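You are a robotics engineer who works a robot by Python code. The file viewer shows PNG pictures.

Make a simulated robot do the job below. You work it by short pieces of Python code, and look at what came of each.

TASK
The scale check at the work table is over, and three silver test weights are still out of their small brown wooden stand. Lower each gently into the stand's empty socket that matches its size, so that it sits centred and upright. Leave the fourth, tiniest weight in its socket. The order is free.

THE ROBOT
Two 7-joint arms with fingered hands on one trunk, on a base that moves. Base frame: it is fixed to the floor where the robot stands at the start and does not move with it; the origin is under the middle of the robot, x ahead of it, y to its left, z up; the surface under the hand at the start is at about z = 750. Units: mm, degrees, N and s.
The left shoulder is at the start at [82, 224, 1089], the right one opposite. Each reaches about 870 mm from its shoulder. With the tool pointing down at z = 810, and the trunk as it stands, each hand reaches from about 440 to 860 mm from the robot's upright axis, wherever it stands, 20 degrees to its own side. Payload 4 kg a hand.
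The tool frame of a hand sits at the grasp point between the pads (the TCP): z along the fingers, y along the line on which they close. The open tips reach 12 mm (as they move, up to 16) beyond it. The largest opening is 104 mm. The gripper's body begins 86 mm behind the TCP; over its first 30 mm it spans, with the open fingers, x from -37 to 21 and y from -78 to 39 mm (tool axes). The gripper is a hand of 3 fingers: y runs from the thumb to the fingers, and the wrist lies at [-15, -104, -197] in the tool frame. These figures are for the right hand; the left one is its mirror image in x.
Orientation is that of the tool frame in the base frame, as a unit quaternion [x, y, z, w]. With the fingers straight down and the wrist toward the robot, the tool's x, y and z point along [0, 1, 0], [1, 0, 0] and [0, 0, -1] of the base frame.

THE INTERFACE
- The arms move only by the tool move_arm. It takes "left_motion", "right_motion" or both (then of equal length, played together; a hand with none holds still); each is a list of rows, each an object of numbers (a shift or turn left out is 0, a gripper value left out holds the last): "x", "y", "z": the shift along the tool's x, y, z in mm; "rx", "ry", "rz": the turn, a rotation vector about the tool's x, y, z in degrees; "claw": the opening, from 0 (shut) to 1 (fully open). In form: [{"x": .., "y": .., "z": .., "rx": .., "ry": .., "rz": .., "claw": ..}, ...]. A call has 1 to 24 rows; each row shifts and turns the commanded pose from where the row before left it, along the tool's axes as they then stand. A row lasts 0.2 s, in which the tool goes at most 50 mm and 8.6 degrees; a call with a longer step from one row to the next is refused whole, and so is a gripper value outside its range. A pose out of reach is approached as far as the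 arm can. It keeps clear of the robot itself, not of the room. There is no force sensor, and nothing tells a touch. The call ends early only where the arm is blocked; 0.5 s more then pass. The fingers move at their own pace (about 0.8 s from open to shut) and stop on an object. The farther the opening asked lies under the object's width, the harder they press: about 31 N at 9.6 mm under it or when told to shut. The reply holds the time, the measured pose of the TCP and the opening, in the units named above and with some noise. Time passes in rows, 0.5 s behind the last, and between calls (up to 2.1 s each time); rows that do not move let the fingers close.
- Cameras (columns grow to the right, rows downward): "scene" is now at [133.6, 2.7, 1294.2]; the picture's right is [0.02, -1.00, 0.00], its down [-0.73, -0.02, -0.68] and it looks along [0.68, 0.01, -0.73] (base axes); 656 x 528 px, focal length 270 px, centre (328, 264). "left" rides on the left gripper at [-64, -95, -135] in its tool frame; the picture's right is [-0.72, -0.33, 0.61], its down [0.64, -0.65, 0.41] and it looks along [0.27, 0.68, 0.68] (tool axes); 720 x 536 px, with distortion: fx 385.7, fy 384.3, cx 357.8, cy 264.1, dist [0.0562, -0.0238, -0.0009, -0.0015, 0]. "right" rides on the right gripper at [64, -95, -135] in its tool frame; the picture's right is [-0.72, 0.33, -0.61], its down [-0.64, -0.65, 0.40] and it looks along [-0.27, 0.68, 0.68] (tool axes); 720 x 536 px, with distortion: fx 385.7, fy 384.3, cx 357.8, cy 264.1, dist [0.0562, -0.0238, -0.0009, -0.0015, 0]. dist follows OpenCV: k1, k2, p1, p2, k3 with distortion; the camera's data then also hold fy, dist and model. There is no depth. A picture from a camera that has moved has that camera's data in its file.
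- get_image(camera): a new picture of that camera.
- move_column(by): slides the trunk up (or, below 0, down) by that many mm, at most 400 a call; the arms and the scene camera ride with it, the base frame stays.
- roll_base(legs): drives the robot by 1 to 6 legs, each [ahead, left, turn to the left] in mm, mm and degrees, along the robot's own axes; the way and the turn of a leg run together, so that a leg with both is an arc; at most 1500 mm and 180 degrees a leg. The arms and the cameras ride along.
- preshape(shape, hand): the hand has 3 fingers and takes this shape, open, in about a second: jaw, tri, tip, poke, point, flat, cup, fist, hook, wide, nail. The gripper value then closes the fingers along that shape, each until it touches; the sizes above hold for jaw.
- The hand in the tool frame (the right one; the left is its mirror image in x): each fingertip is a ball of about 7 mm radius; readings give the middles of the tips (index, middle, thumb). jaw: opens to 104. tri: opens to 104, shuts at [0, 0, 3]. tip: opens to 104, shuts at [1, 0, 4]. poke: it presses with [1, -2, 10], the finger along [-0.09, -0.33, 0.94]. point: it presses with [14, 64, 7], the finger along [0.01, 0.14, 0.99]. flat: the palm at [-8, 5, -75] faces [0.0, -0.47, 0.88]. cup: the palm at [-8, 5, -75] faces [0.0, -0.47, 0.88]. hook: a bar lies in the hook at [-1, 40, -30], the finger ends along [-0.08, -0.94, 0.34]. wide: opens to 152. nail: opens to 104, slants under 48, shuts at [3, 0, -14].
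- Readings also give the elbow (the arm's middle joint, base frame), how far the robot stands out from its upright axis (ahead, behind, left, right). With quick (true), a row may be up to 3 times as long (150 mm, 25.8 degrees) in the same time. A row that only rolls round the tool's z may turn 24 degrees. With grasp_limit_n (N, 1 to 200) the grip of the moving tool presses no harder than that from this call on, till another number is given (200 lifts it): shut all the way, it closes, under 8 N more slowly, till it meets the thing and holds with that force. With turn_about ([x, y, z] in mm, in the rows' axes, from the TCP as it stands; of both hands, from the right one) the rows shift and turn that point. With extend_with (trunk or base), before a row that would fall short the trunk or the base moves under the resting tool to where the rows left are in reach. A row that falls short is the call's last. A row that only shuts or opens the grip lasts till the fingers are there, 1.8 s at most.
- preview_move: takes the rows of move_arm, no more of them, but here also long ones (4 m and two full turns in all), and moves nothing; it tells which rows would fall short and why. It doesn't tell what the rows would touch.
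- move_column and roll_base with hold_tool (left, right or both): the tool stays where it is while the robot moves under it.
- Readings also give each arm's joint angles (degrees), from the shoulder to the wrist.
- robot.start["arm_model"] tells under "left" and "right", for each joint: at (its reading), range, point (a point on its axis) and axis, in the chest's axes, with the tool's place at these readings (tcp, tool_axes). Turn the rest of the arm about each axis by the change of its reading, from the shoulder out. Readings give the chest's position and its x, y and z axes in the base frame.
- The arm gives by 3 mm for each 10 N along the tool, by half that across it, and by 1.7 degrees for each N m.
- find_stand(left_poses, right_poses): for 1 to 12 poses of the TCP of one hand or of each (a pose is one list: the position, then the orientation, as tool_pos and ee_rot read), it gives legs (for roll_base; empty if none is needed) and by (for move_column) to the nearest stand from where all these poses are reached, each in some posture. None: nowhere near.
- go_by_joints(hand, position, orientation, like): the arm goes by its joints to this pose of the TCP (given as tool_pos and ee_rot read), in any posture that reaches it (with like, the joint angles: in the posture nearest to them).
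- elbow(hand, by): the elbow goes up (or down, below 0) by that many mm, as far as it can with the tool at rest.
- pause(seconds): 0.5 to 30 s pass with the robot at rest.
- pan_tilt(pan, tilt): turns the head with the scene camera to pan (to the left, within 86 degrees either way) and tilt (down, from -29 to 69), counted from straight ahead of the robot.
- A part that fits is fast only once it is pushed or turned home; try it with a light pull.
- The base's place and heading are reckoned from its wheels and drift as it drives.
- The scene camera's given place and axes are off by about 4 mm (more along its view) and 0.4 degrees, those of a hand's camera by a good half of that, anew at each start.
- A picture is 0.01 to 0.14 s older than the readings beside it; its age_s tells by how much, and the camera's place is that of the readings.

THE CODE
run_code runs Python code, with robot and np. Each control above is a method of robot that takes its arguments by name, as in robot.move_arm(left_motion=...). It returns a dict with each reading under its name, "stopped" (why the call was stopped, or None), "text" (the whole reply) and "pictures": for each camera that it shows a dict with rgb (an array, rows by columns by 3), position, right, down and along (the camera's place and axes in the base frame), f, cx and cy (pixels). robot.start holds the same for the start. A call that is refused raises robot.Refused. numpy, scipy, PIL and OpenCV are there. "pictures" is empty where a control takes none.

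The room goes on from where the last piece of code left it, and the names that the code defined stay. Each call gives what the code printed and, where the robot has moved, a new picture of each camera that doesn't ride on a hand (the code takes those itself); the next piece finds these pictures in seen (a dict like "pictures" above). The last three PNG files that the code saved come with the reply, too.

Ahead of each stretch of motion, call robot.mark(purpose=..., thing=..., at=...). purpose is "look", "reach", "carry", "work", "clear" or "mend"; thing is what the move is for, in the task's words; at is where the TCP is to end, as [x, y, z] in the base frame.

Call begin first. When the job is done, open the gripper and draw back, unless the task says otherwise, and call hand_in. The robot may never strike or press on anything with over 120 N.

Request:
begin()

```text
The code runs in /workdir/runs/start0.
clock: 0.0
left_tool_pos: [468.1, 276.3, 1020.5]
left_ee_rot: [0.707, 0.707, -0.001, 0.0]
left_opening: 103.9
left_shape: jaw
left_fingertips: [[-6.7, 58.2, 3.2], [11.6, 58.5, 4.3], [-0.1, -58.9, 2.8]]
left_joint angles: [36.5, 57.6, 5.1, 132.1, 63.2, -115.0, 43.9]
left_elbow: [251.1, 476.7, 982.0]
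right_tool_pos: [499.0, -103.3, 989.7]
right_ee_rot: [0.707, 0.707, 0.0, 0.0]
right_opening: 103.9
right_shape: jaw
right_fingertips: [[6.1, 57.5, 3.5], [-11.2, 59.4, 4.1], [0.5, -59.6, 1.9]]
right_joint angles: [59.0, 43.4, -30.1, 127.9, 51.1, -115.4, 66.5]
right_elbow: [354.4, -386.8, 1009.8]
trunk travel left (down, up): [-500.0, 440.0]
robot x, y, heading: [2.7, 1.8, 0.1]
stands out: [575.0, 327.0, 558.0, 459.0]
chest position: [2.5, 0.6, 1084.3]
chest axes: [[1.0, 0.0, -0.0024], [0.0, 1.0, -0.0007], [0.0024, 0.0007, 1.0]]
head pan, tilt: [1.3, 47.0]
at 0 s; pictures: scene
```

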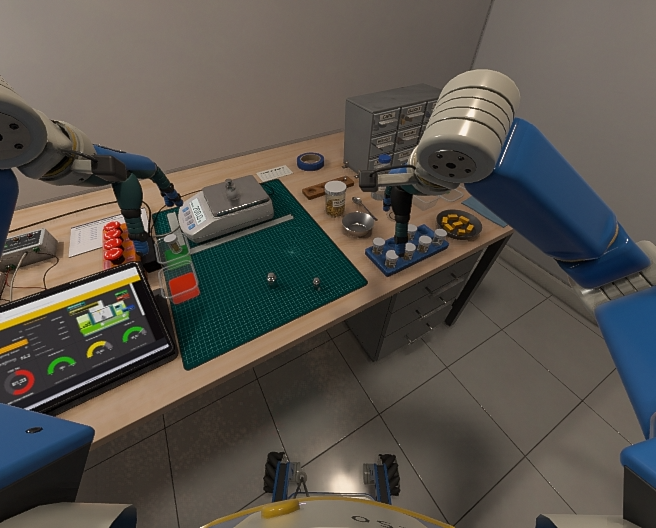

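```python
from PIL import Image
import json
print(robot.start.keys())
print(robot.start['arm_model'])
def save(p,name,scale=1,box=None):
    im=Image.fromarray(np.asarray(p['rgb']).astype(np.uint8))
    if box: im=im.crop(box)
    if scale!=1: im=im.resize((int(im.width*scale),int(im.height*scale)),Image.LANCZOS)
    im.save(name)
def info(p):
    return {k:(np.round(v,4).tolist() if k not in('model',) else v) for k,v in p.items() if k!='rgb'}
S0=robot.get_image(camera='scene')['pictures']['scene']
L0=robot.get_image(camera='left')['pictures']['left']
R0=robot.get_image(camera='right')['pictures']['right']
for p in (S0,L0,R0): print(info(p))
save(S0,'s.png',4,(150,130,420,330)); save(L0,'l.png',1.5); save(R0,'r.png',1.5)
```

```text
dict_keys(['stopped', 'text', 'clock', 'left_tool_pos', 'left_ee_rot', 'left_opening', 'left_shape', 'left_fingertips', 'left_joint angles', 'left_elbow', 'right_tool_pos', 'right_ee_rot', 'right_opening', 'right_shape', 'right_fingertips', 'right_joint angles', 'right_elbow', 'trunk travel left (down, up)', 'robot x, y, heading', 'stands out', 'chest position', 'chest axes', 'head pan, tilt', 'pictures', 'arm_model'])
{'left': {'at': [36.5, 57.63, 5.08, 132.06, 63.22, -115.02, 43.93], 'range': [[-66.0, 170.0], [-23.0, 147.0], [-147.0, 147.0], [2.0, 144.0], [-164.0, 164.0], [-115.0, 115.0], [-172.0, 172.0]], 'point': [[67.4, 154.3, 1.1], [79.7, 223.1, 5.1], [123.2, 299.9, -32.5], [247.8, 475.6, -101.1], [300.3, 426.5, -22.3], [357.8, 289.6, 136.8], [391.0, 289.6, 93.0]], 'axis': [[0.0007, -0.9551, -0.2962], [0.8025, -0.1762, 0.5701], [-0.4536, -0.8007, 0.3912], [0.4571, -0.5859, -0.6692], [-0.2641, 0.6291, -0.7311], [-0.5523, -0.72, -0.4201], [-0.6048, -0.0007, 0.7964]], 'slides': [False, False, False, False, False, False, False], 'tcp': [463.0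, 274.6, -60.1], 'tool_axes': [[-0.0002, 1.0, 0.0008], [1.0, 0.0002, 0.0038], [0.0038, 0.0008, -1.0]]}, 'right': {'at': [59.01, 43.45, -30.1, 127.92, 51.07, -115.37, 66.52], 'range': [[-66.0, 170.0], [-23.0, 147.0], [-147.0, 147.0], [2.0, 144.0], [-164.0, 164.0], [-115.0, 115.0], [-172.0, 172.0]], 'point': [[67.4, -155.7, 0.9], [85.1, -222.8, 10.5], [159.0, -276.4, -19.1], [350.4, -383.2, -74.3], [383.1, -300.2, -15.7], [389.1, -120.0, 106.1], [422.4, -119.9, 62.3]], 'axis': [[-0.0007, -0.9555, 0.2949], [-0.5129, -0.2528, -0.8204], [0.7695, -0.5589, -0.3089], [-0.072, -0.5565, 0.8277], [0.0276, 0.8284, 0.5594], [0.7304, -0.3988, 0.5545], [0.6048, 0.0004, -0.7964]], 'slides': [False, False, False, False, False, False, False], 'tcp': [494.3, -104.8, -90.8], 'tool_axes': [[0.0001, 1.0, 0.0006], [1.0, -0.0001, 0.0037], [0.0037, 0.0006, -1.0]]}}
{'position': [133.6, 2.7, 1294.2], 'right': [0.0218, -0.9998, 0.0006], 'down': [-0.7323, -0.0164, -0.6808], 'along': [0.6807, 0.0144, -0.7324], 'f': 270.4, 'cx': 328.0, 'cy': 264.0, 'age_s': 0.05}
{'position': [373.4, 212.2, 1154.9], 'right': [-0.3272, -0.7198, -0.6123], 'down': [-0.654, 0.6402, -0.4031], 'along': [0.6821, 0.2685, -0.6802], 'f': 385.7, 'cx': 357.8, 'cy': 264.1, 'fy': 384.3, 'dist': [0.0562, -0.0238, -0.0009, -0.0015, 0.0], 'model': 'radial', 'age_s': 0.033}
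{'position': [403.7, -39.4, 1124.6], 'right': [0.3274, -0.7194, 0.6126], 'down': [-0.6532, -0.6408, -0.4033], 'along': [0.6827, -0.2681, -0.6797], 'f': 385.7, 'cx': 357.8, 'cy': 264.1, 'fy': 384.3, 'dist': [0.0562, -0.0238, -0.0009, -0.0015, 0.0], 'model': 'radial', 'age_s': 0.026}
at 0 s; pictures: s.png, l.png, r.png
```

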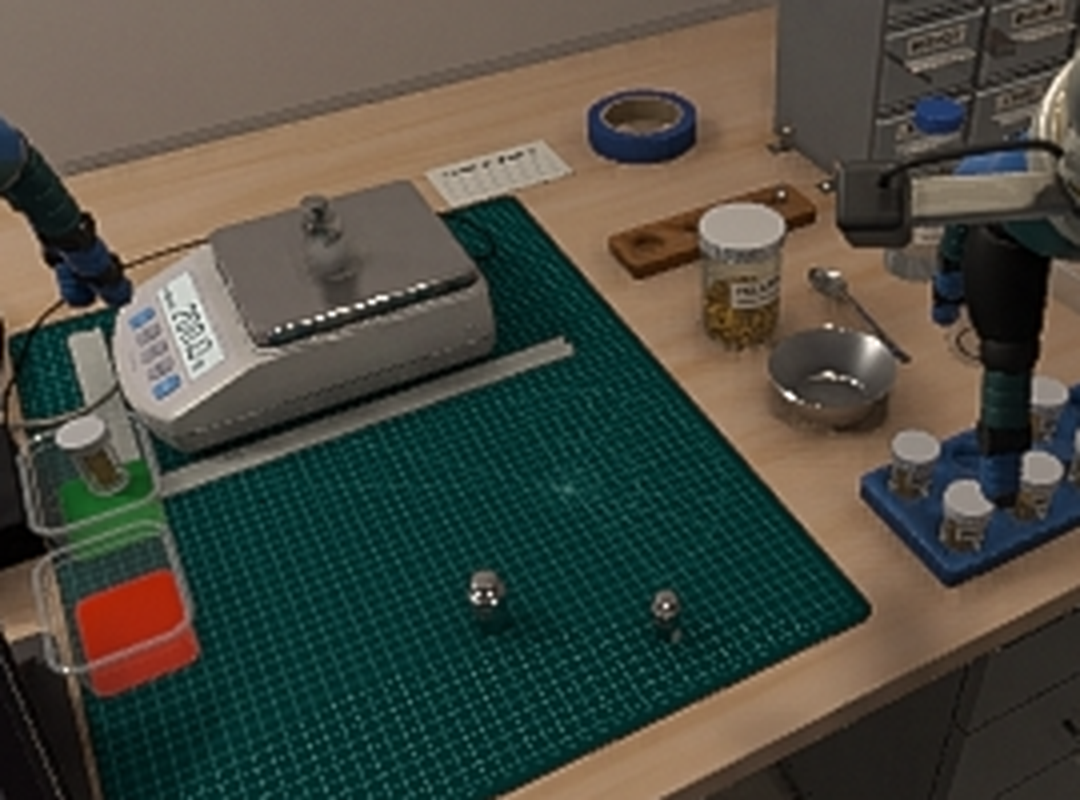

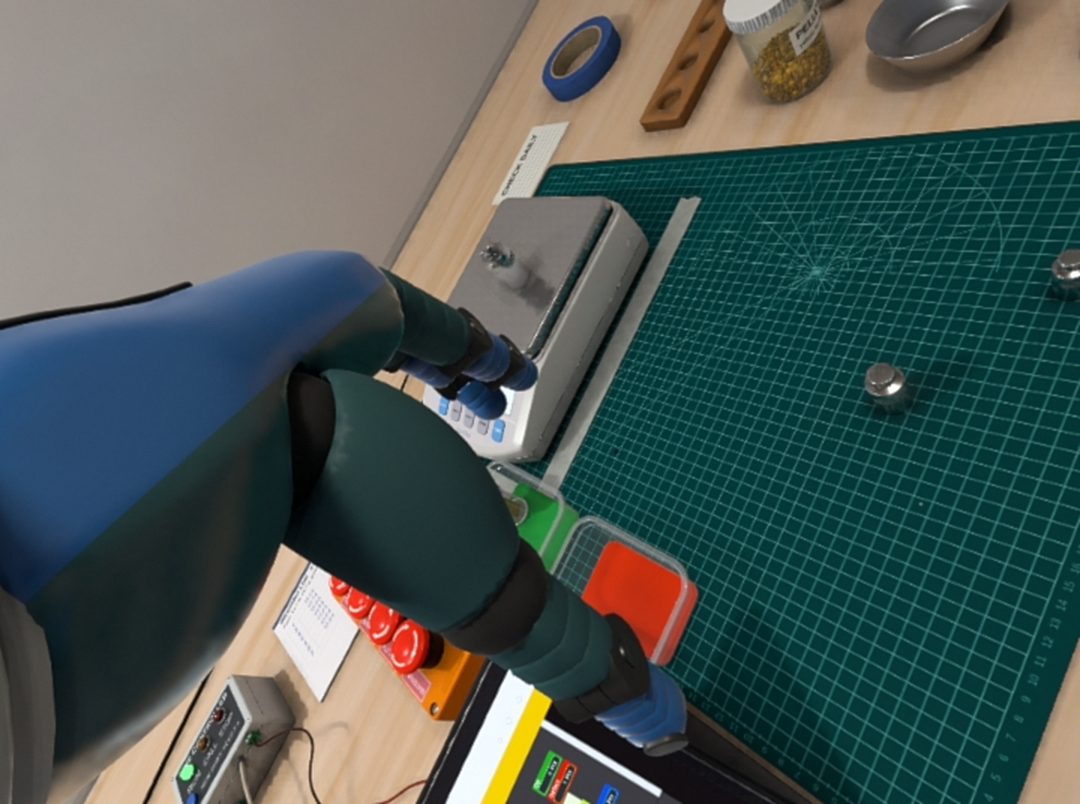

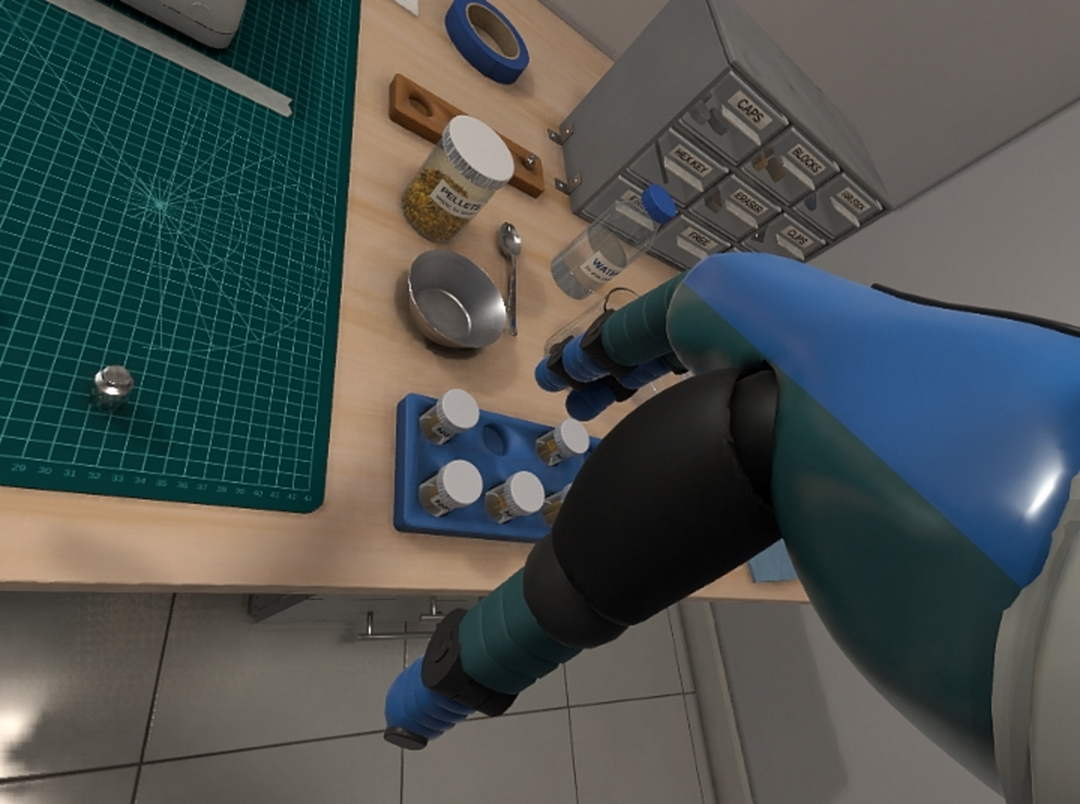

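```python
import cv2
from scipy.spatial.transform import Rotation as Rot
def Kd(p):
    K=np.array([[p['f'],0,p['cx']],[0,p.get('fy',p['f']),p['cy']],[0,0,1.]]); d=np.array(p.get('dist',[0,0,0,0,0]),float); return K,d
def Rc(p): return np.array([p['right'],p['down'],p['along']],float)
def ray(p,u,v):
    K,d=Kd(p); n=cv2.undistortPoints(np.array([[[u,v]]],float),K,d)[0,0]
    r=Rc(p).T@np.array([n[0],n[1],1.]); return np.array(p['position'],float), r/np.linalg.norm(r)
def onz(p,u,v,z):
    o,r=ray(p,u,v); return o+r*(z-o[2])/r[2]
def proj(p,X):
    X=np.atleast_2d(np.array(X,float)); K,d=Kd(p); c=(X-np.array(p['position']))@Rc(p).T
    return cv2.projectPoints(c,np.zeros(3),np.zeros(3),K,d)[0][:,0]
def tri(*obs):
    A=np.zeros((3,3));b=np.zeros(3);rs=[]
    for p,u,v in obs:
        o,r=ray(p,u,v);M=np.eye(3)-np.outer(r,r);A+=M;b+=M@o;rs.append((o,M))
    X=np.linalg.solve(A,b);return X,[round(float(np.linalg.norm(M@(X-o))),1) for o,M in rs]
from PIL import ImageDraw
def zoom(p,c,half=40,s=8,marks=None,step=10):
    u,v=int(round(c[0])),int(round(c[1]))
    im=Image.fromarray(np.asarray(p['rgb']).astype(np.uint8)).crop((u-half,v-half,u+half,v+half)).resize((2*half*s,2*half*s),Image.BICUBIC)
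    d=ImageDraw.Draw(im)
    for k in range(-(-(u-half)//step)*step,u+half,step):
        x=(k-(u-half)+.5)*s; d.line([(x,0),(x,8)],fill='yellow'); d.text((x+2,8),str(k),fill='yellow')
    for k in range(-(-(v-half)//step)*step,v+half,step):
        y=(k-(v-half)+.5)*s; d.line([(0,y),(8,y)],fill='yellow'); d.text((10,y-4),str(k),fill='yellow')
    if marks is not None:
        for m in marks:
            x=(m[0]-(u-half)+.5)*s;y=(m[1]-(v-half)+.5)*s; d.ellipse([x-1,y-1,x+1,y+1],fill='red')
    return im
def sheet(ims,name,cols=3):
    w=max(i.width for i in ims);h=max(i.height for i in ims);rows=-(-len(ims)//cols)
    S=Image.new('RGB',(w*min(cols,len(ims)),h*rows))
    for k,i in enumerate(ims):S.paste(i,((k%cols)*w,(k//cols)*h))
    S.save(name)
sheet([zoom(S0,(231,189),25,10),zoom(S0,(271,280),25,10),zoom(S0,(316,283),25,10),zoom(L0,(336,177),25,10),zoom(L0,(590,258),25,10),zoom(R0,(75,259),25,10)],'a.png')
sheet([zoom(S0,(328,187),32,10),zoom(L0,(457,45),64,5),zoom(R0,(310,90),64,5)],'b.png')
```

```text
at 0 s; pictures: a.png, b.png
```

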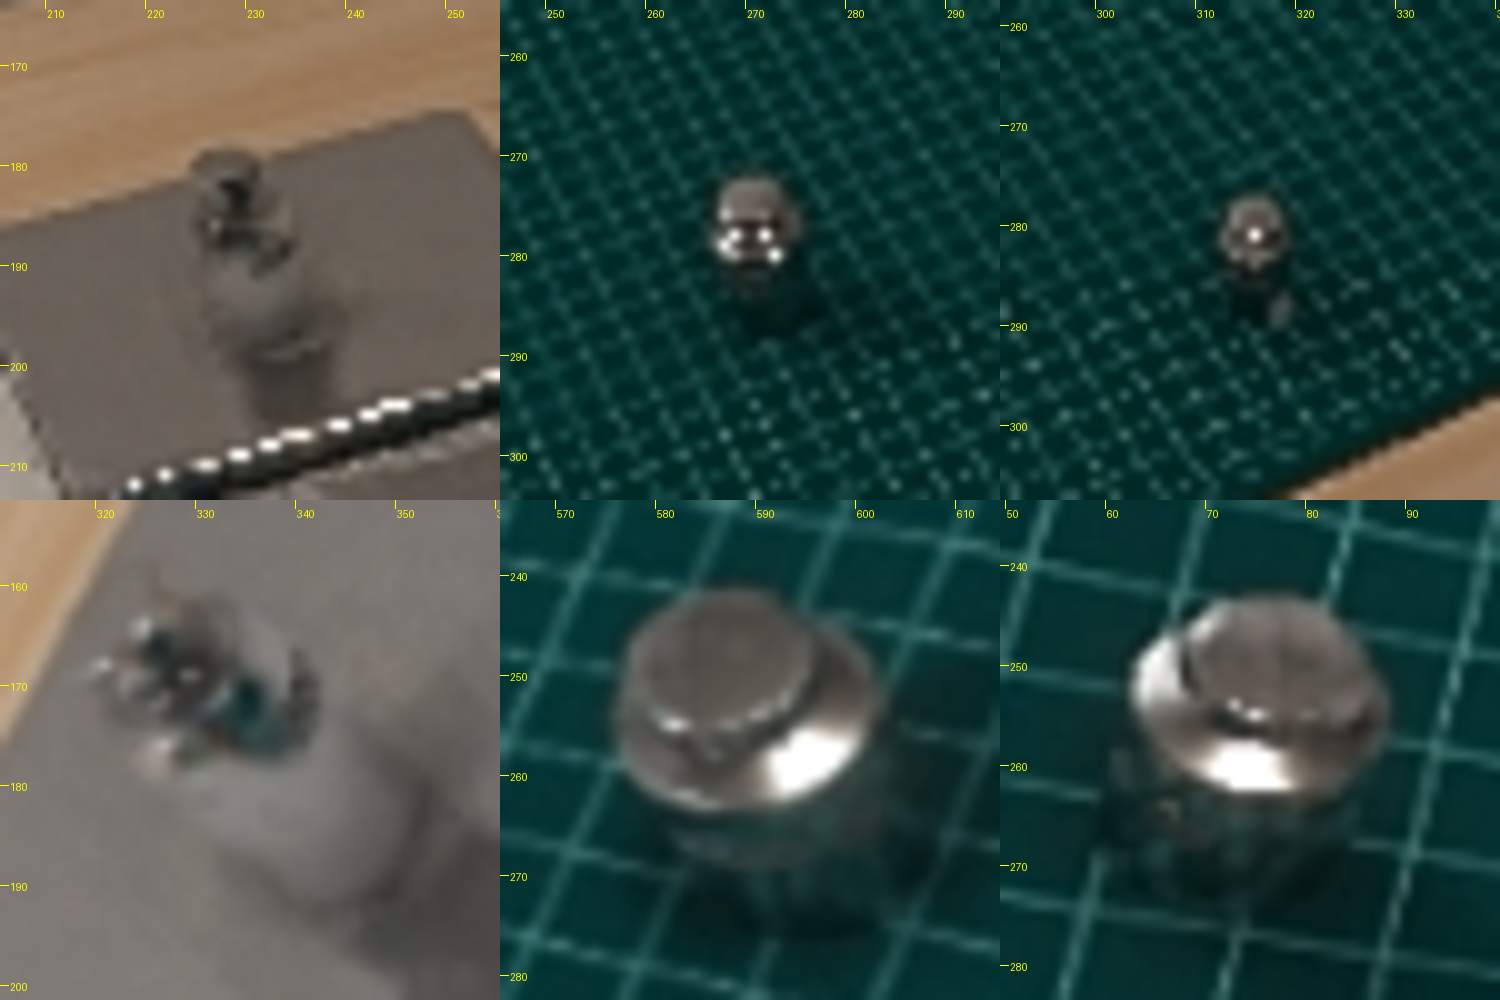

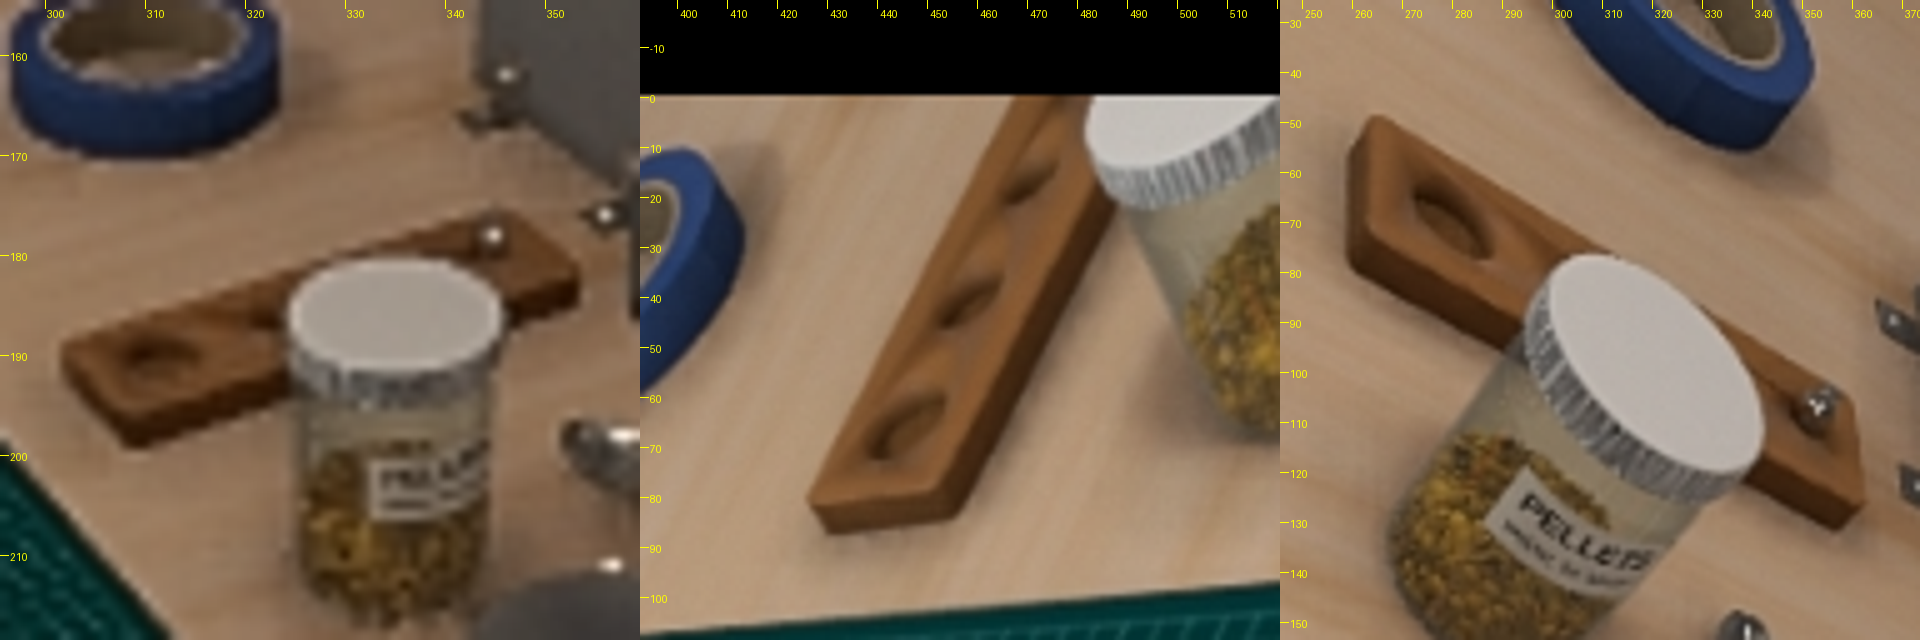

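```python
np.set_printoptions(precision=1,suppress=True)
print('big top',tri((S0,228,180.5),(L0,325,168)))
print('mid top',tri((S0,270.3,274.5),(L0,586.7,248)))
print('small top',tri((S0,315.7,279),(R0,77.3,249.3)))
print('mat centre',tri((S0,292,252),(L0,818/1.5,271/1.5),(R0,160/1.5,205/1.5)))
print('mat centre LR',tri((L0,818/1.5,271/1.5),(R0,160/1.5,205/1.5)))
print('stand corner farleft top',tri((S0,301.7,189),(L0,426,80),(R0,264.5,48.5)))
print('stand corner nearleft top',tri((S0,307.5,196),(L0,452,77.5),(R0,262.5,72)))
print('stand corner nearleft bot',tri((S0,308,199.3),(L0,455.5,83.5),(R0,260,79)))
print('sock1',tri((S0,311.7,190.5),(L0,446,65.5),(R0,280,68)))
print('tiny top',tri((S0,344.7,177),(R0,354,105)))
print('jar lid',tri((S0,335,185.7),(R0,319.5,98)))
print('bottle cap',tri((S0,384.5,157.5),(R0,440,136)))
for nm,u,v in [('sock2',458.5,40.5),('sock3',470,17.5),('sock1',446,65.5)]: print(nm,onz(L0,u,v,765))
print('tape',onz(S0,310,158,770))
print('cab corner',onz(S0,345,166,750),onz(S0,362,178,750), tri((S0,345.5,97.5),(R0,709/1.5,0)), tri((S0,371,111),(R0,728/1.5,68/1.5)))
print('table edge',onz(S0,95,445,750),onz(S0,512,232,750),onz(S0,340,322,750))
print('scale plate',[tri((S0,*a),(L0,*b)) for a,b in [((252,174.5),(505/1.5,198/1.5)),((269.5,198),(606/1.5,198/1.5)),((215,213),(528/1.5,352/1.5))]])
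```

```text
big top (array([807.6, 296. , 897.3]), [4.5, 4.5])
mid top (array([552.4, 150.1, 802.5]), [0.7, 0.7])
small top (array([545.2,  40.2, 797.7]), [0.6, 0.6])
mat centre (array([672. , 115.6, 758.7]), [2.2, 1.8, 0.8])
mat centre LR (array([672.6, 115.8, 756.1]), [0.5, 0.5])
stand corner farleft top (array([968.1, 110.9, 775.5]), [4.1, 0.7, 3.4])
stand corner nearleft top (array([921.1,  86.4, 776.4]), [5.5, 1.1, 4.4])
stand corner nearleft bot (array([925.1,  85.6, 761.3]), [5.2, 1.3, 4.0])
sock1 (array([957.8,  76.2, 776.2]), [3.9, 1.8, 2.1])
tiny top (array([1069.9,  -39.4,  764.6]), [5.2, 5.2])
jar lid (array([841. ,  -3.2, 864.1]), [5.4, 5.4])
bottle cap (array([1188.6, -204.8,  788.9]), [4.1, 4.1])
sock2 [997.   31.3 765. ]
sock3 [1020.6   -7.3  765. ]
sock1 [971.6  72.6 765. ]
tape [1221.6  101.1  770. ]
cab corner [1195.4  -44.9  750. ] [1100.4 -109.2  750. ] (array([1471.1,  -63.2,  923.5]), [18.4, 18.4]) (array([1289.7, -144.9,  928.6]), [5.2, 5.2])
table edge [212.2 398.7 750. ] [ 787. -552.  750.] [458.6 -18.  750. ]
scale plate [(array([936.2, 266.4, 847.2]), [2.6, 2.6]), (array([827.2, 193.4, 833.5]), [0.9, 0.9]), (array([723.7, 320.9, 852.3]), [1.3, 1.3])]
at 0 s; pictures: none, as the robot has not moved
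```

```python
save(S0,'s.png',2)
print('wheels',[onz(S0,u,v,100) for u,v in [(266,452),(398,455)]],[onz(S0,u,v,50) for u,v in [(266,452),(398,455)]])
print('drawer',[onz(S0,u,v,0) for u,v in [(375,362),(445,322),(350,331),(452,325)]])
print('edge R0',[onz(R0,u/1.5,v/1.5,755) for u,v in [(0,580),(400,590),(800,600)]])
print('edge S0',[onz(S0,u,v,755) for u,v in [(95,441),(340,318),(512,230)]])
print('bowl',tri((L0,935/1.5,15/1.5),(R0,458/1.5,300/1.5)))
print('jar base',onz(R0,435/1.5,208/1.5,755),onz(L0,795/1.5,68/1.5,755))
print('bottle base',onz(R0,578/1.5,270/1.5,755))
print('cab',onz(R0,565/1.5,135/1.5,755),onz(R0,575/1.5,213/1.5,755),onz(R0,685/1.5,268/1.5,755))
print('stand L/R',tri((L0,426,80),(R0,264.5,48.5)),tri((L0,452,77.5),(R0,262.5,72)),tri((L0,455.5,83.5),(R0,260,79)),tri((L0,446,65.5),(R0,280,68)))
print('tiny',onz(R0,353,110,772), 'corner',onz(R0,362,126,772))
def Q(yaw):
    return (Rot.from_euler('z',yaw,degrees=True)*Rot.from_quat([.70711,.70711,0,0])).as_quat()
T={'big':[807,296,880],'mid':[552,150,780],'small':[545,40,778],'s1':[957,76,800],'s3':[1005,-7,790]}
for yaw in (0,30,50):
  for h in ('left','right'):
    r=robot.find_stand(**{h+'_poses':[list(v)+list(Q(yaw)) for v in T.values()]})
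    print(yaw,h,r['text'] if r else r)
```

```text
wheels [array([298.5, 232.7, 100. ]), array([ 300. , -249.3,  100. ])] [array([305.5, 242.3,  50. ]), array([ 307. , -259.9,   50. ])]
drawer [array([ 687.6, -215.8,   -0. ]), array([ 919.2, -618.8,    0. ]), array([853.2, -99.3,   0. ]), array([ 901.5, -651.6,    0. ])]
edge R0 [array([454.8,   9.3, 755. ]), array([ 553.6, -160.4,  755. ]), array([ 811.7, -592. ,  755. ])]
edge S0 [array([217.1, 398.5, 755. ]), array([466.1, -17.9, 755. ]), array([ 790.6, -551.1,  755. ])]
bowl (array([774.8, -71.3, 777.8]), [0.9, 0.9])
jar base [875.4  -3.  755. ] [872.3 -10.4 755. ]
bottle base [ 975.9 -160.5  755. ]
cab [1184.4  -52.1  755. ] [1061.1 -121.1  755. ] [1178.5 -303.2  755. ]
stand L/R (array([969.6, 110. , 772.4]), [1.3, 1.3]) (array([923.8,  85. , 771.7]), [1.4, 1.4]) (array([928.2,  84.2, 756.5]), [1.0, 1.0]) (array([958.5,  75.7, 773.5]), [0.0, 0.0])
tiny [1031.6  -42.6  772. ] corner [1016.2  -71.1  772. ]
0 left legs: [[375.0, -300.0, 0.0]]
by: 100.0
0 right legs: [[300.0, -75.0, 0.0], [0.0, 0.0, 30.0]]
by: 0.0
30 left legs: [[450.0, -300.0, 0.0]]
by: 200.0
30 right legs: [[300.0, -75.0, 0.0], [0.0, 0.0, 30.0]]
by: 100.0
50 left legs: [[450.0, -300.0, 0.0]]
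by: 200.0
50 right legs: [[300.0, -75.0, 0.0], [0.0, 0.0, 30.0]]
by: 100.0
at 0 s; pictures: scene, s.png
```

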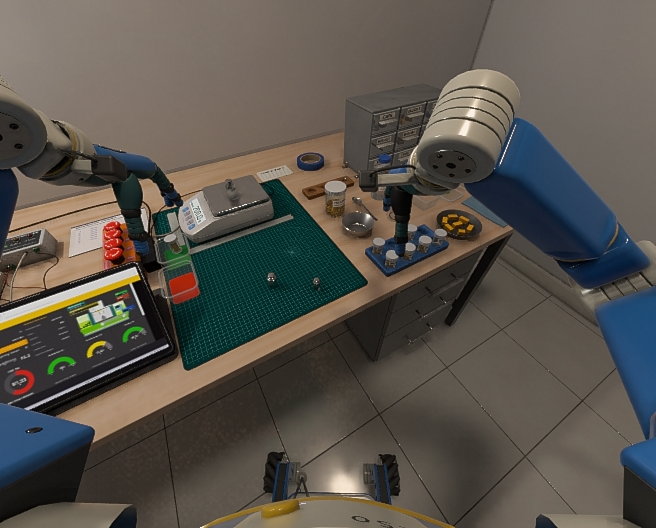

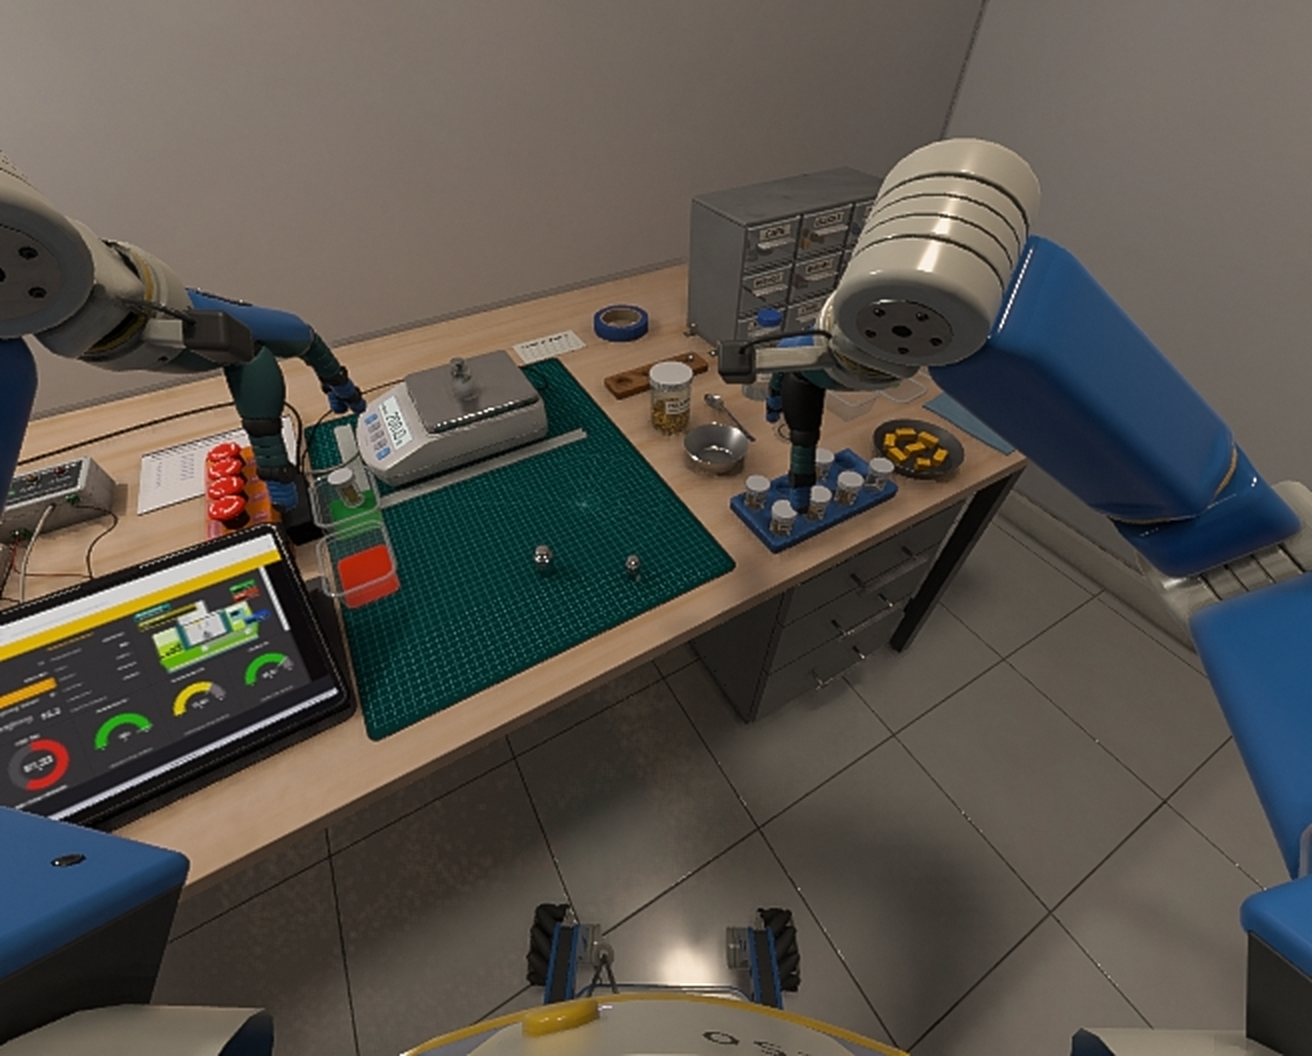

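```python
from scipy.optimize import least_squares
AM=robot.start['arm_model']
def fk(h,q,full=False):
    m=AM[h];R=np.eye(3);t=np.zeros(3);pts=[]
    for i in range(7):
        a=np.array(m['axis'][i]);a/=np.linalg.norm(a);p=np.array(m['point'][i])
        pts.append(R@p+t)
        Ri=Rot.from_rotvec(a*np.radians(q[i]-m['at'][i])).as_matrix()
        t=R@(p-Ri@p)+t;R=R@Ri
    P=R@np.array(m['tcp'])+t;A=R@np.array(m['tool_axes']).T
    return (P,A,pts) if full else (P,A)
def ik(h,P,A,q0=None):
    m=AM[h];rg=np.array(m['range']);q0=np.array(m['at'] if q0 is None else q0,float);q0=np.clip(q0,rg[:,0]+1,rg[:,1]-1)
    def f(q):
        p,a=fk(h,q);mg=np.minimum(q-rg[:,0],rg[:,1]-q)
        return np.r_[p-P,300*Rot.from_matrix(a@A.T).as_rotvec(),0.002*(q-q0),0.03*np.maximum(0,25-mg)]
    r=least_squares(f,q0,bounds=(rg[:,0],rg[:,1]),max_nfev=60);q=r.x
    return q,np.linalg.norm(f(q)[:6]),np.minimum(q-rg[:,0],rg[:,1]-q).min()
def Rz(a): return Rot.from_euler('z',a,degrees=True).as_matrix()
def A_(yaw): return Rot.from_quat(Q(yaw)).as_matrix()
fv=np.array([np.cos(np.radians(30.7)),np.sin(np.radians(30.7)),0]);lv=np.array([-fv[1],fv[0],0])
T={'big':[807,296,870],'bigup':[807,296,930],'mid':[552,150,780],'small':[545,40,778],'smallup':[545,40,880],'s1':[958,76,790],'s3':[1005,-3,785],'s3up':[1005,-3,860]}
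for k,v in T.items(): print(k,np.dot(v,fv).round(),np.dot(v,lv).round())
def test(h,f,l,hd,dz,yaws):
    b=f*fv+l*lv+np.array([0,0,1084+dz]);out=[]
    for k,v in T.items():
        yaw=yaws if np.isscalar(yaws) else yaws[k]
        q,e,mg=ik(h,Rz(-hd)@(np.array(v)-b),Rz(-hd)@A_(yaw));out.append(f'{k}:{e:.0f}/{mg:.0f}/el{q[3]:.0f}')
    print(h,f,l,hd,dz,yaws,' '.join(out))
for f,l in [(130,-50),(130,-150),(130,-230),(160,-200)]:
  for yaw in (15,31,55):
    test('right',f,l,31,0,yaw)
```

```text
big 845.0 -157.0
bigup 845.0 -157.0
mid 551.0 -153.0
small 489.0 -244.0
smallup 489.0 -244.0
s1 863.0 -424.0
s3 863.0 -516.0
s3up 863.0 -516.0
right 130 -50 31 0 15 big:0/27/el77 bigup:0/25/el77 mid:0/7/el137 small:26/0/el144 smallup:63/0/el144 s1:0/50/el66 s3:0/51/el53 s3up:0/47/el57
right 130 -50 31 0 31 big:0/38/el78 bigup:0/34/el79 mid:0/5/el139 small:31/0/el144 smallup:63/0/el144 s1:0/52/el62 s3:0/44/el46 s3up:0/47/el51
right 130 -50 31 0 55 big:0/45/el75 bigup:0/39/el76 mid:0/6/el138 small:18/0/el144 smallup:46/0/el144 s1:0/48/el50 s3:0/13/el15 s3up:0/28/el30
right 130 -150 31 0 15 big:0/29/el66 bigup:0/27/el66 mid:0/17/el125 small:3/0/el144 smallup:30/0/el144 s1:0/44/el71 s3:0/49/el66 s3up:0/41/el70
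right 130 -150 31 0 31 big:0/35/el70 bigup:0/31/el70 mid:0/14/el129 small:2/0/el144 smallup:42/0/el144 s1:0/47/el70 s3:0/53/el63 s3up:0/44/el67
right 130 -150 31 0 55 big:0/44/el69 bigup:0/39/el69 mid:0/13/el131 small:7/0/el144 smallup:41/0/el144 s1:0/47/el62 s3:0/48/el51 s3up:0/39/el55
right 130 -230 31 0 15 big:0/31/el50 bigup:0/29/el50 mid:0/12/el113 small:0/10/el134 smallup:0/4/el140 s1:0/40/el71 s3:0/45/el71 s3up:0/36/el74
right 130 -230 31 0 31 big:0/34/el56 bigup:0/35/el57 mid:0/20/el118 small:0/5/el139 smallup:0/0/el144 s1:0/44/el72 s3:0/49/el69 s3up:0/39/el73
right 130 -230 31 0 55 big:0/38/el58 bigup:0/40/el59 mid:0/23/el121 small:0/3/el141 smallup:10/0/el144 s1:0/62/el66 s3:0/49/el61 s3up:0/39/el65
right 160 -200 31 0 15 big:0/25/el67 bigup:0/25/el68 mid:0/17/el121 small:0/2/el142 smallup:17/0/el144 s1:0/38/el81 s3:0/43/el79 s3up:0/34/el82
right 160 -200 31 0 31 big:0/32/el72 bigup:0/29/el73 mid:0/17/el126 small:8/0/el144 smallup:35/0/el144 s1:0/43/el81 s3:0/48/el77 s3up:0/38/el80
right 160 -200 31 0 55 big:0/43/el73 bigup:0/38/el73 mid:0/14/el130 small:7/0/el144 smallup:46/0/el144 s1:0/44/el75 s3:0/45/el69 s3up:0/38/el72
at 0 s; pictures: none, as the robot has not moved
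```

```python
for f,l in [(80,-210),(70,-200),(90,-230)]:
  for yaw in (31,):
    test('right',f,l,31,0,yaw)
def height(p,u,v,xy):
    o,r=ray(p,u,v);t=((np.array(xy)-o[:2])@r[:2])/(r[:2]@r[:2]);return o+t*r
print('jar',height(R0,319.5,98,(873,-6)),'bottle',height(R0,440,136,(976,-160)),'cab',height(R0,728/1.5,68/1.5,(1061,-121)))
print('tablet corner',tri((S0,137,263),(L0,487/1.5,660/1.5)))
sheet([zoom(L0,(712,185),25,10),zoom(L0,(590,258),25,10),zoom(R0,(75,259),25,10)],'a.png')
```

```text
right 80 -210 31 0 31 big:0/29/el36 bigup:0/32/el36 mid:0/24/el113 small:0/10/el134 smallup:0/4/el140 s1:0/50/el52 s3:0/45/el47 s3up:0/45/el52
right 70 -200 31 0 31 big:0/28/el31 bigup:0/30/el32 mid:0/24/el113 small:0/10/el134 smallup:0/5/el139 s1:0/45/el47 s3:0/38/el40 s3up:0/44/el46
right 90 -230 31 0 31 big:0/27/el36 bigup:0/30/el37 mid:0/24/el112 small:0/11/el133 smallup:0/5/el139 s1:0/50/el56 s3:0/51/el53 s3up:0/42/el58
jar [872.6  -1.  838.5] bottle [ 975.4 -162.6  878.4] cab [1060.9 -121.6  979. ]
tablet corner (array([517.6, 422.2, 874. ]), [4.1, 4.1])
at 0 s; pictures: a.png
```

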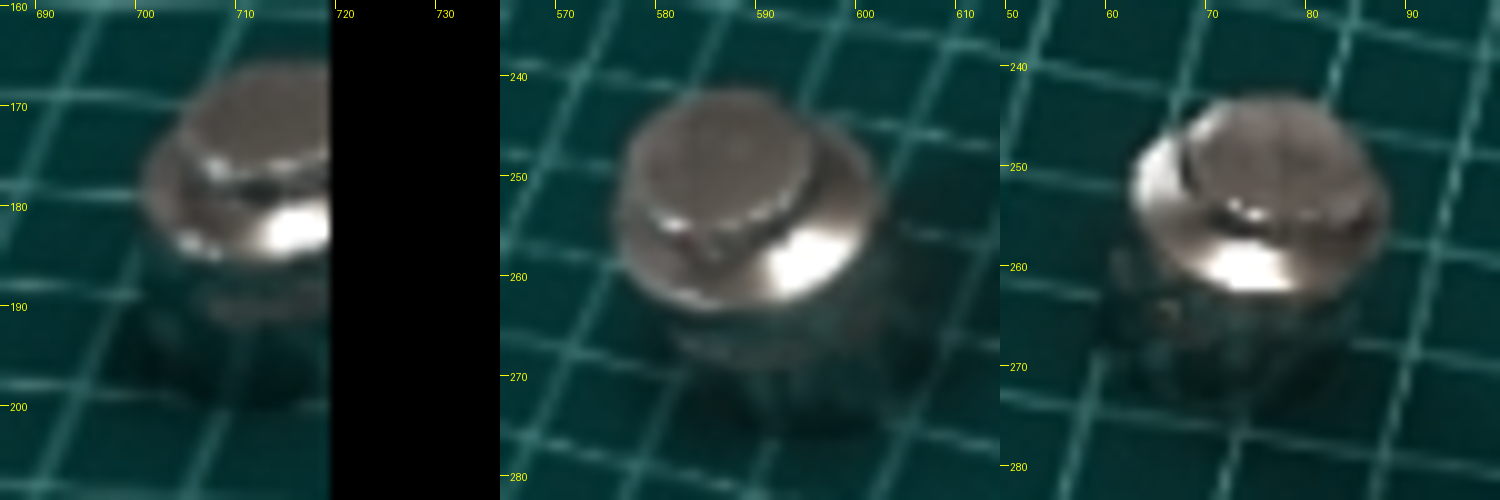

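```python
print('small top L/R',tri((L0,713.5,171),(R0,77.3,249.3)))
d=88*fv-218*lv; d=d[:2]-np.array([2.7,1.8]); th=np.radians(30.6)
V=np.array([[np.sin(th),-(1-np.cos(th))],[1-np.cos(th),np.sin(th)]])/th
ab=np.linalg.solve(V,d);print(d,ab)
robot.mark(purpose='reach',thing='small silver test weight',at=[545,40,778])
r=robot.roll_base(legs=[[float(ab[0]),float(ab[1]),30.6]]);print(r['text'])
S1=robot.get_image(camera='scene')['pictures']['scene']
L1=robot.get_image(camera='left')['pictures']['left']
R1=robot.get_image(camera='right')['pictures']['right']
save(L1,'l.png',1.5); save(R1,'r.png',1.5)
```

```text
small top L/R (array([548.5,  41.8, 788.7]), [0.3, 0.3])
[ 184.3 -144.3] [ 141.3 -190.1]
clock: 2.5
left_tool_pos: [437.8, 335.5, 1020.4]
left_ee_rot: [0.489, 0.872, -0.001, 0.001]
left_opening: 103.9
left_shape: jaw
left_fingertips: [[-6.7, 58.2, 3.2], [11.6, 58.5, 4.3], [-0.1, -58.9, 2.8]]
left_joint angles: [36.6, 57.6, 5.0, 132.0, 63.2, -115.0, 44.0]
left_elbow: [149.5, 392.0, 982.9]
right_tool_pos: [663.1, 27.7, 990.1]
right_ee_rot: [0.489, 0.872, -0.001, 0.0]
right_opening: 103.9
right_shape: jaw
right_fingertips: [[6.1, 57.5, 3.5], [-11.2, 59.4, 4.1], [0.5, -59.6, 1.9]]
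right_joint angles: [59.0, 43.5, -30.1, 127.9, 51.1, -115.4, 66.5]
right_elbow: [682.1, -287.0, 1007.6]
trunk travel left (down, up): [-500.0, 440.0]
robot x, y, heading: [182.0, -142.4, 31.7]
stands out: [575.0, 334.0, 558.0, 459.0]
chest position: [183.7, -142.0, 1083.7]
chest axes: [[0.8531, 0.5218, -0.0021], [-0.5218, 0.8531, -0.0006], [0.0015, 0.0016, 1.0]]
head pan, tilt: [1.2, 47.0]
at 3 s; pictures: scene, l.png, r.png
```

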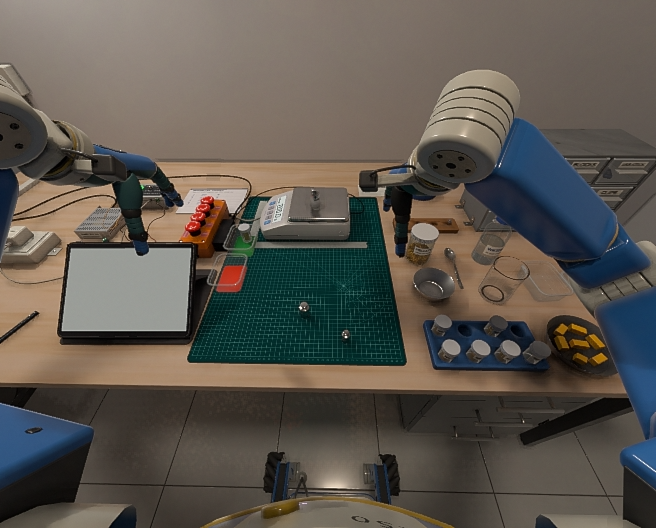

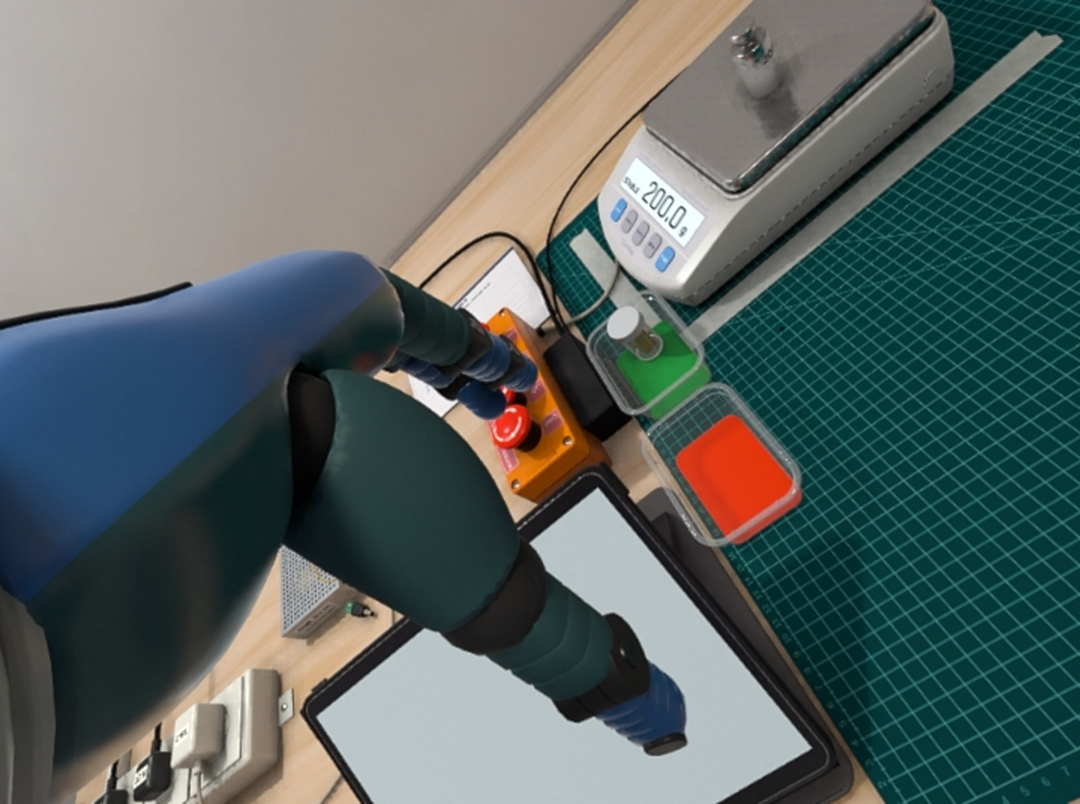

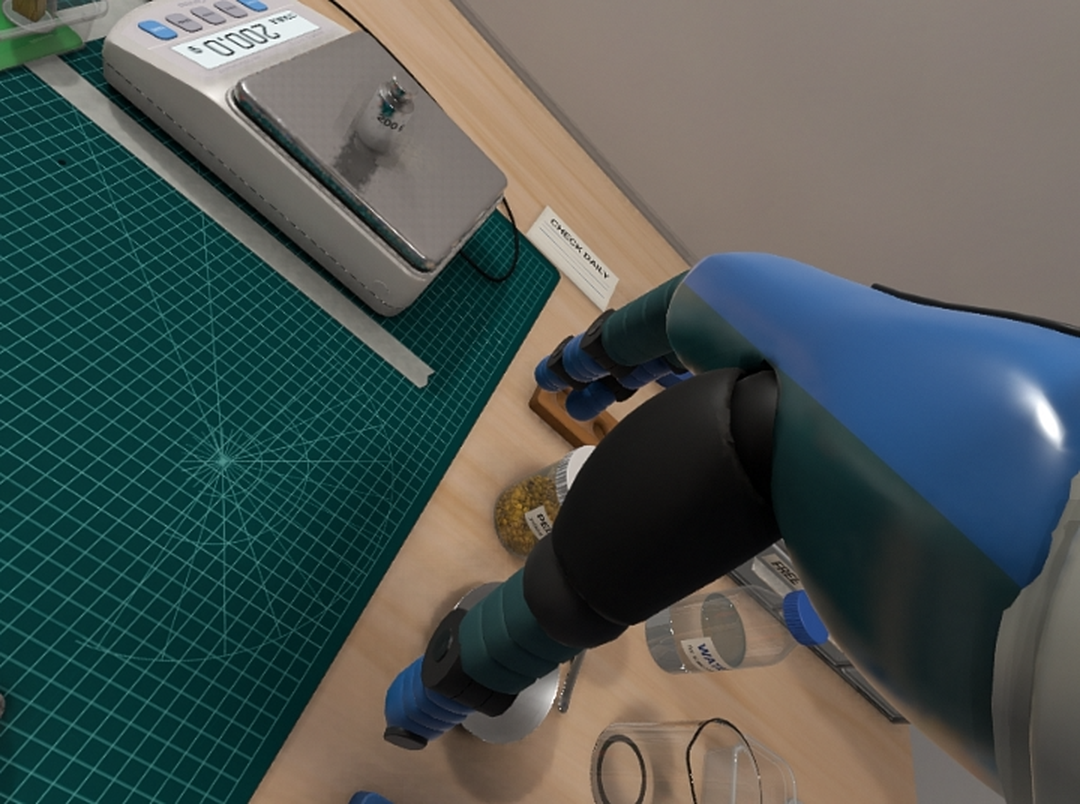

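```python
print('mat centre',onz(R1,222.5/1.5,461/1.5,756),onz(R0,160/1.5,205/1.5,756))
print('ruler tip',onz(R1,434/1.5,373/1.5,756),onz(R0,292/1.5,100/1.5,756))
sheet([zoom(S1,(346,336),25,10),zoom(S1,(304,309),25,10),zoom(S1,(315,200),25,10),zoom(L1,(503,40),36,7),zoom(R1,(258,76),36,7),zoom(S1,(435,226),25,10)],'a.png')
```

```text
mat centre [671.3 125.7 756. ] [673.2 116.  756. ]
ruler tip [843.6 147.9 756. ] [845.6 137.9 756. ]
at 3 s; pictures: a.png
```

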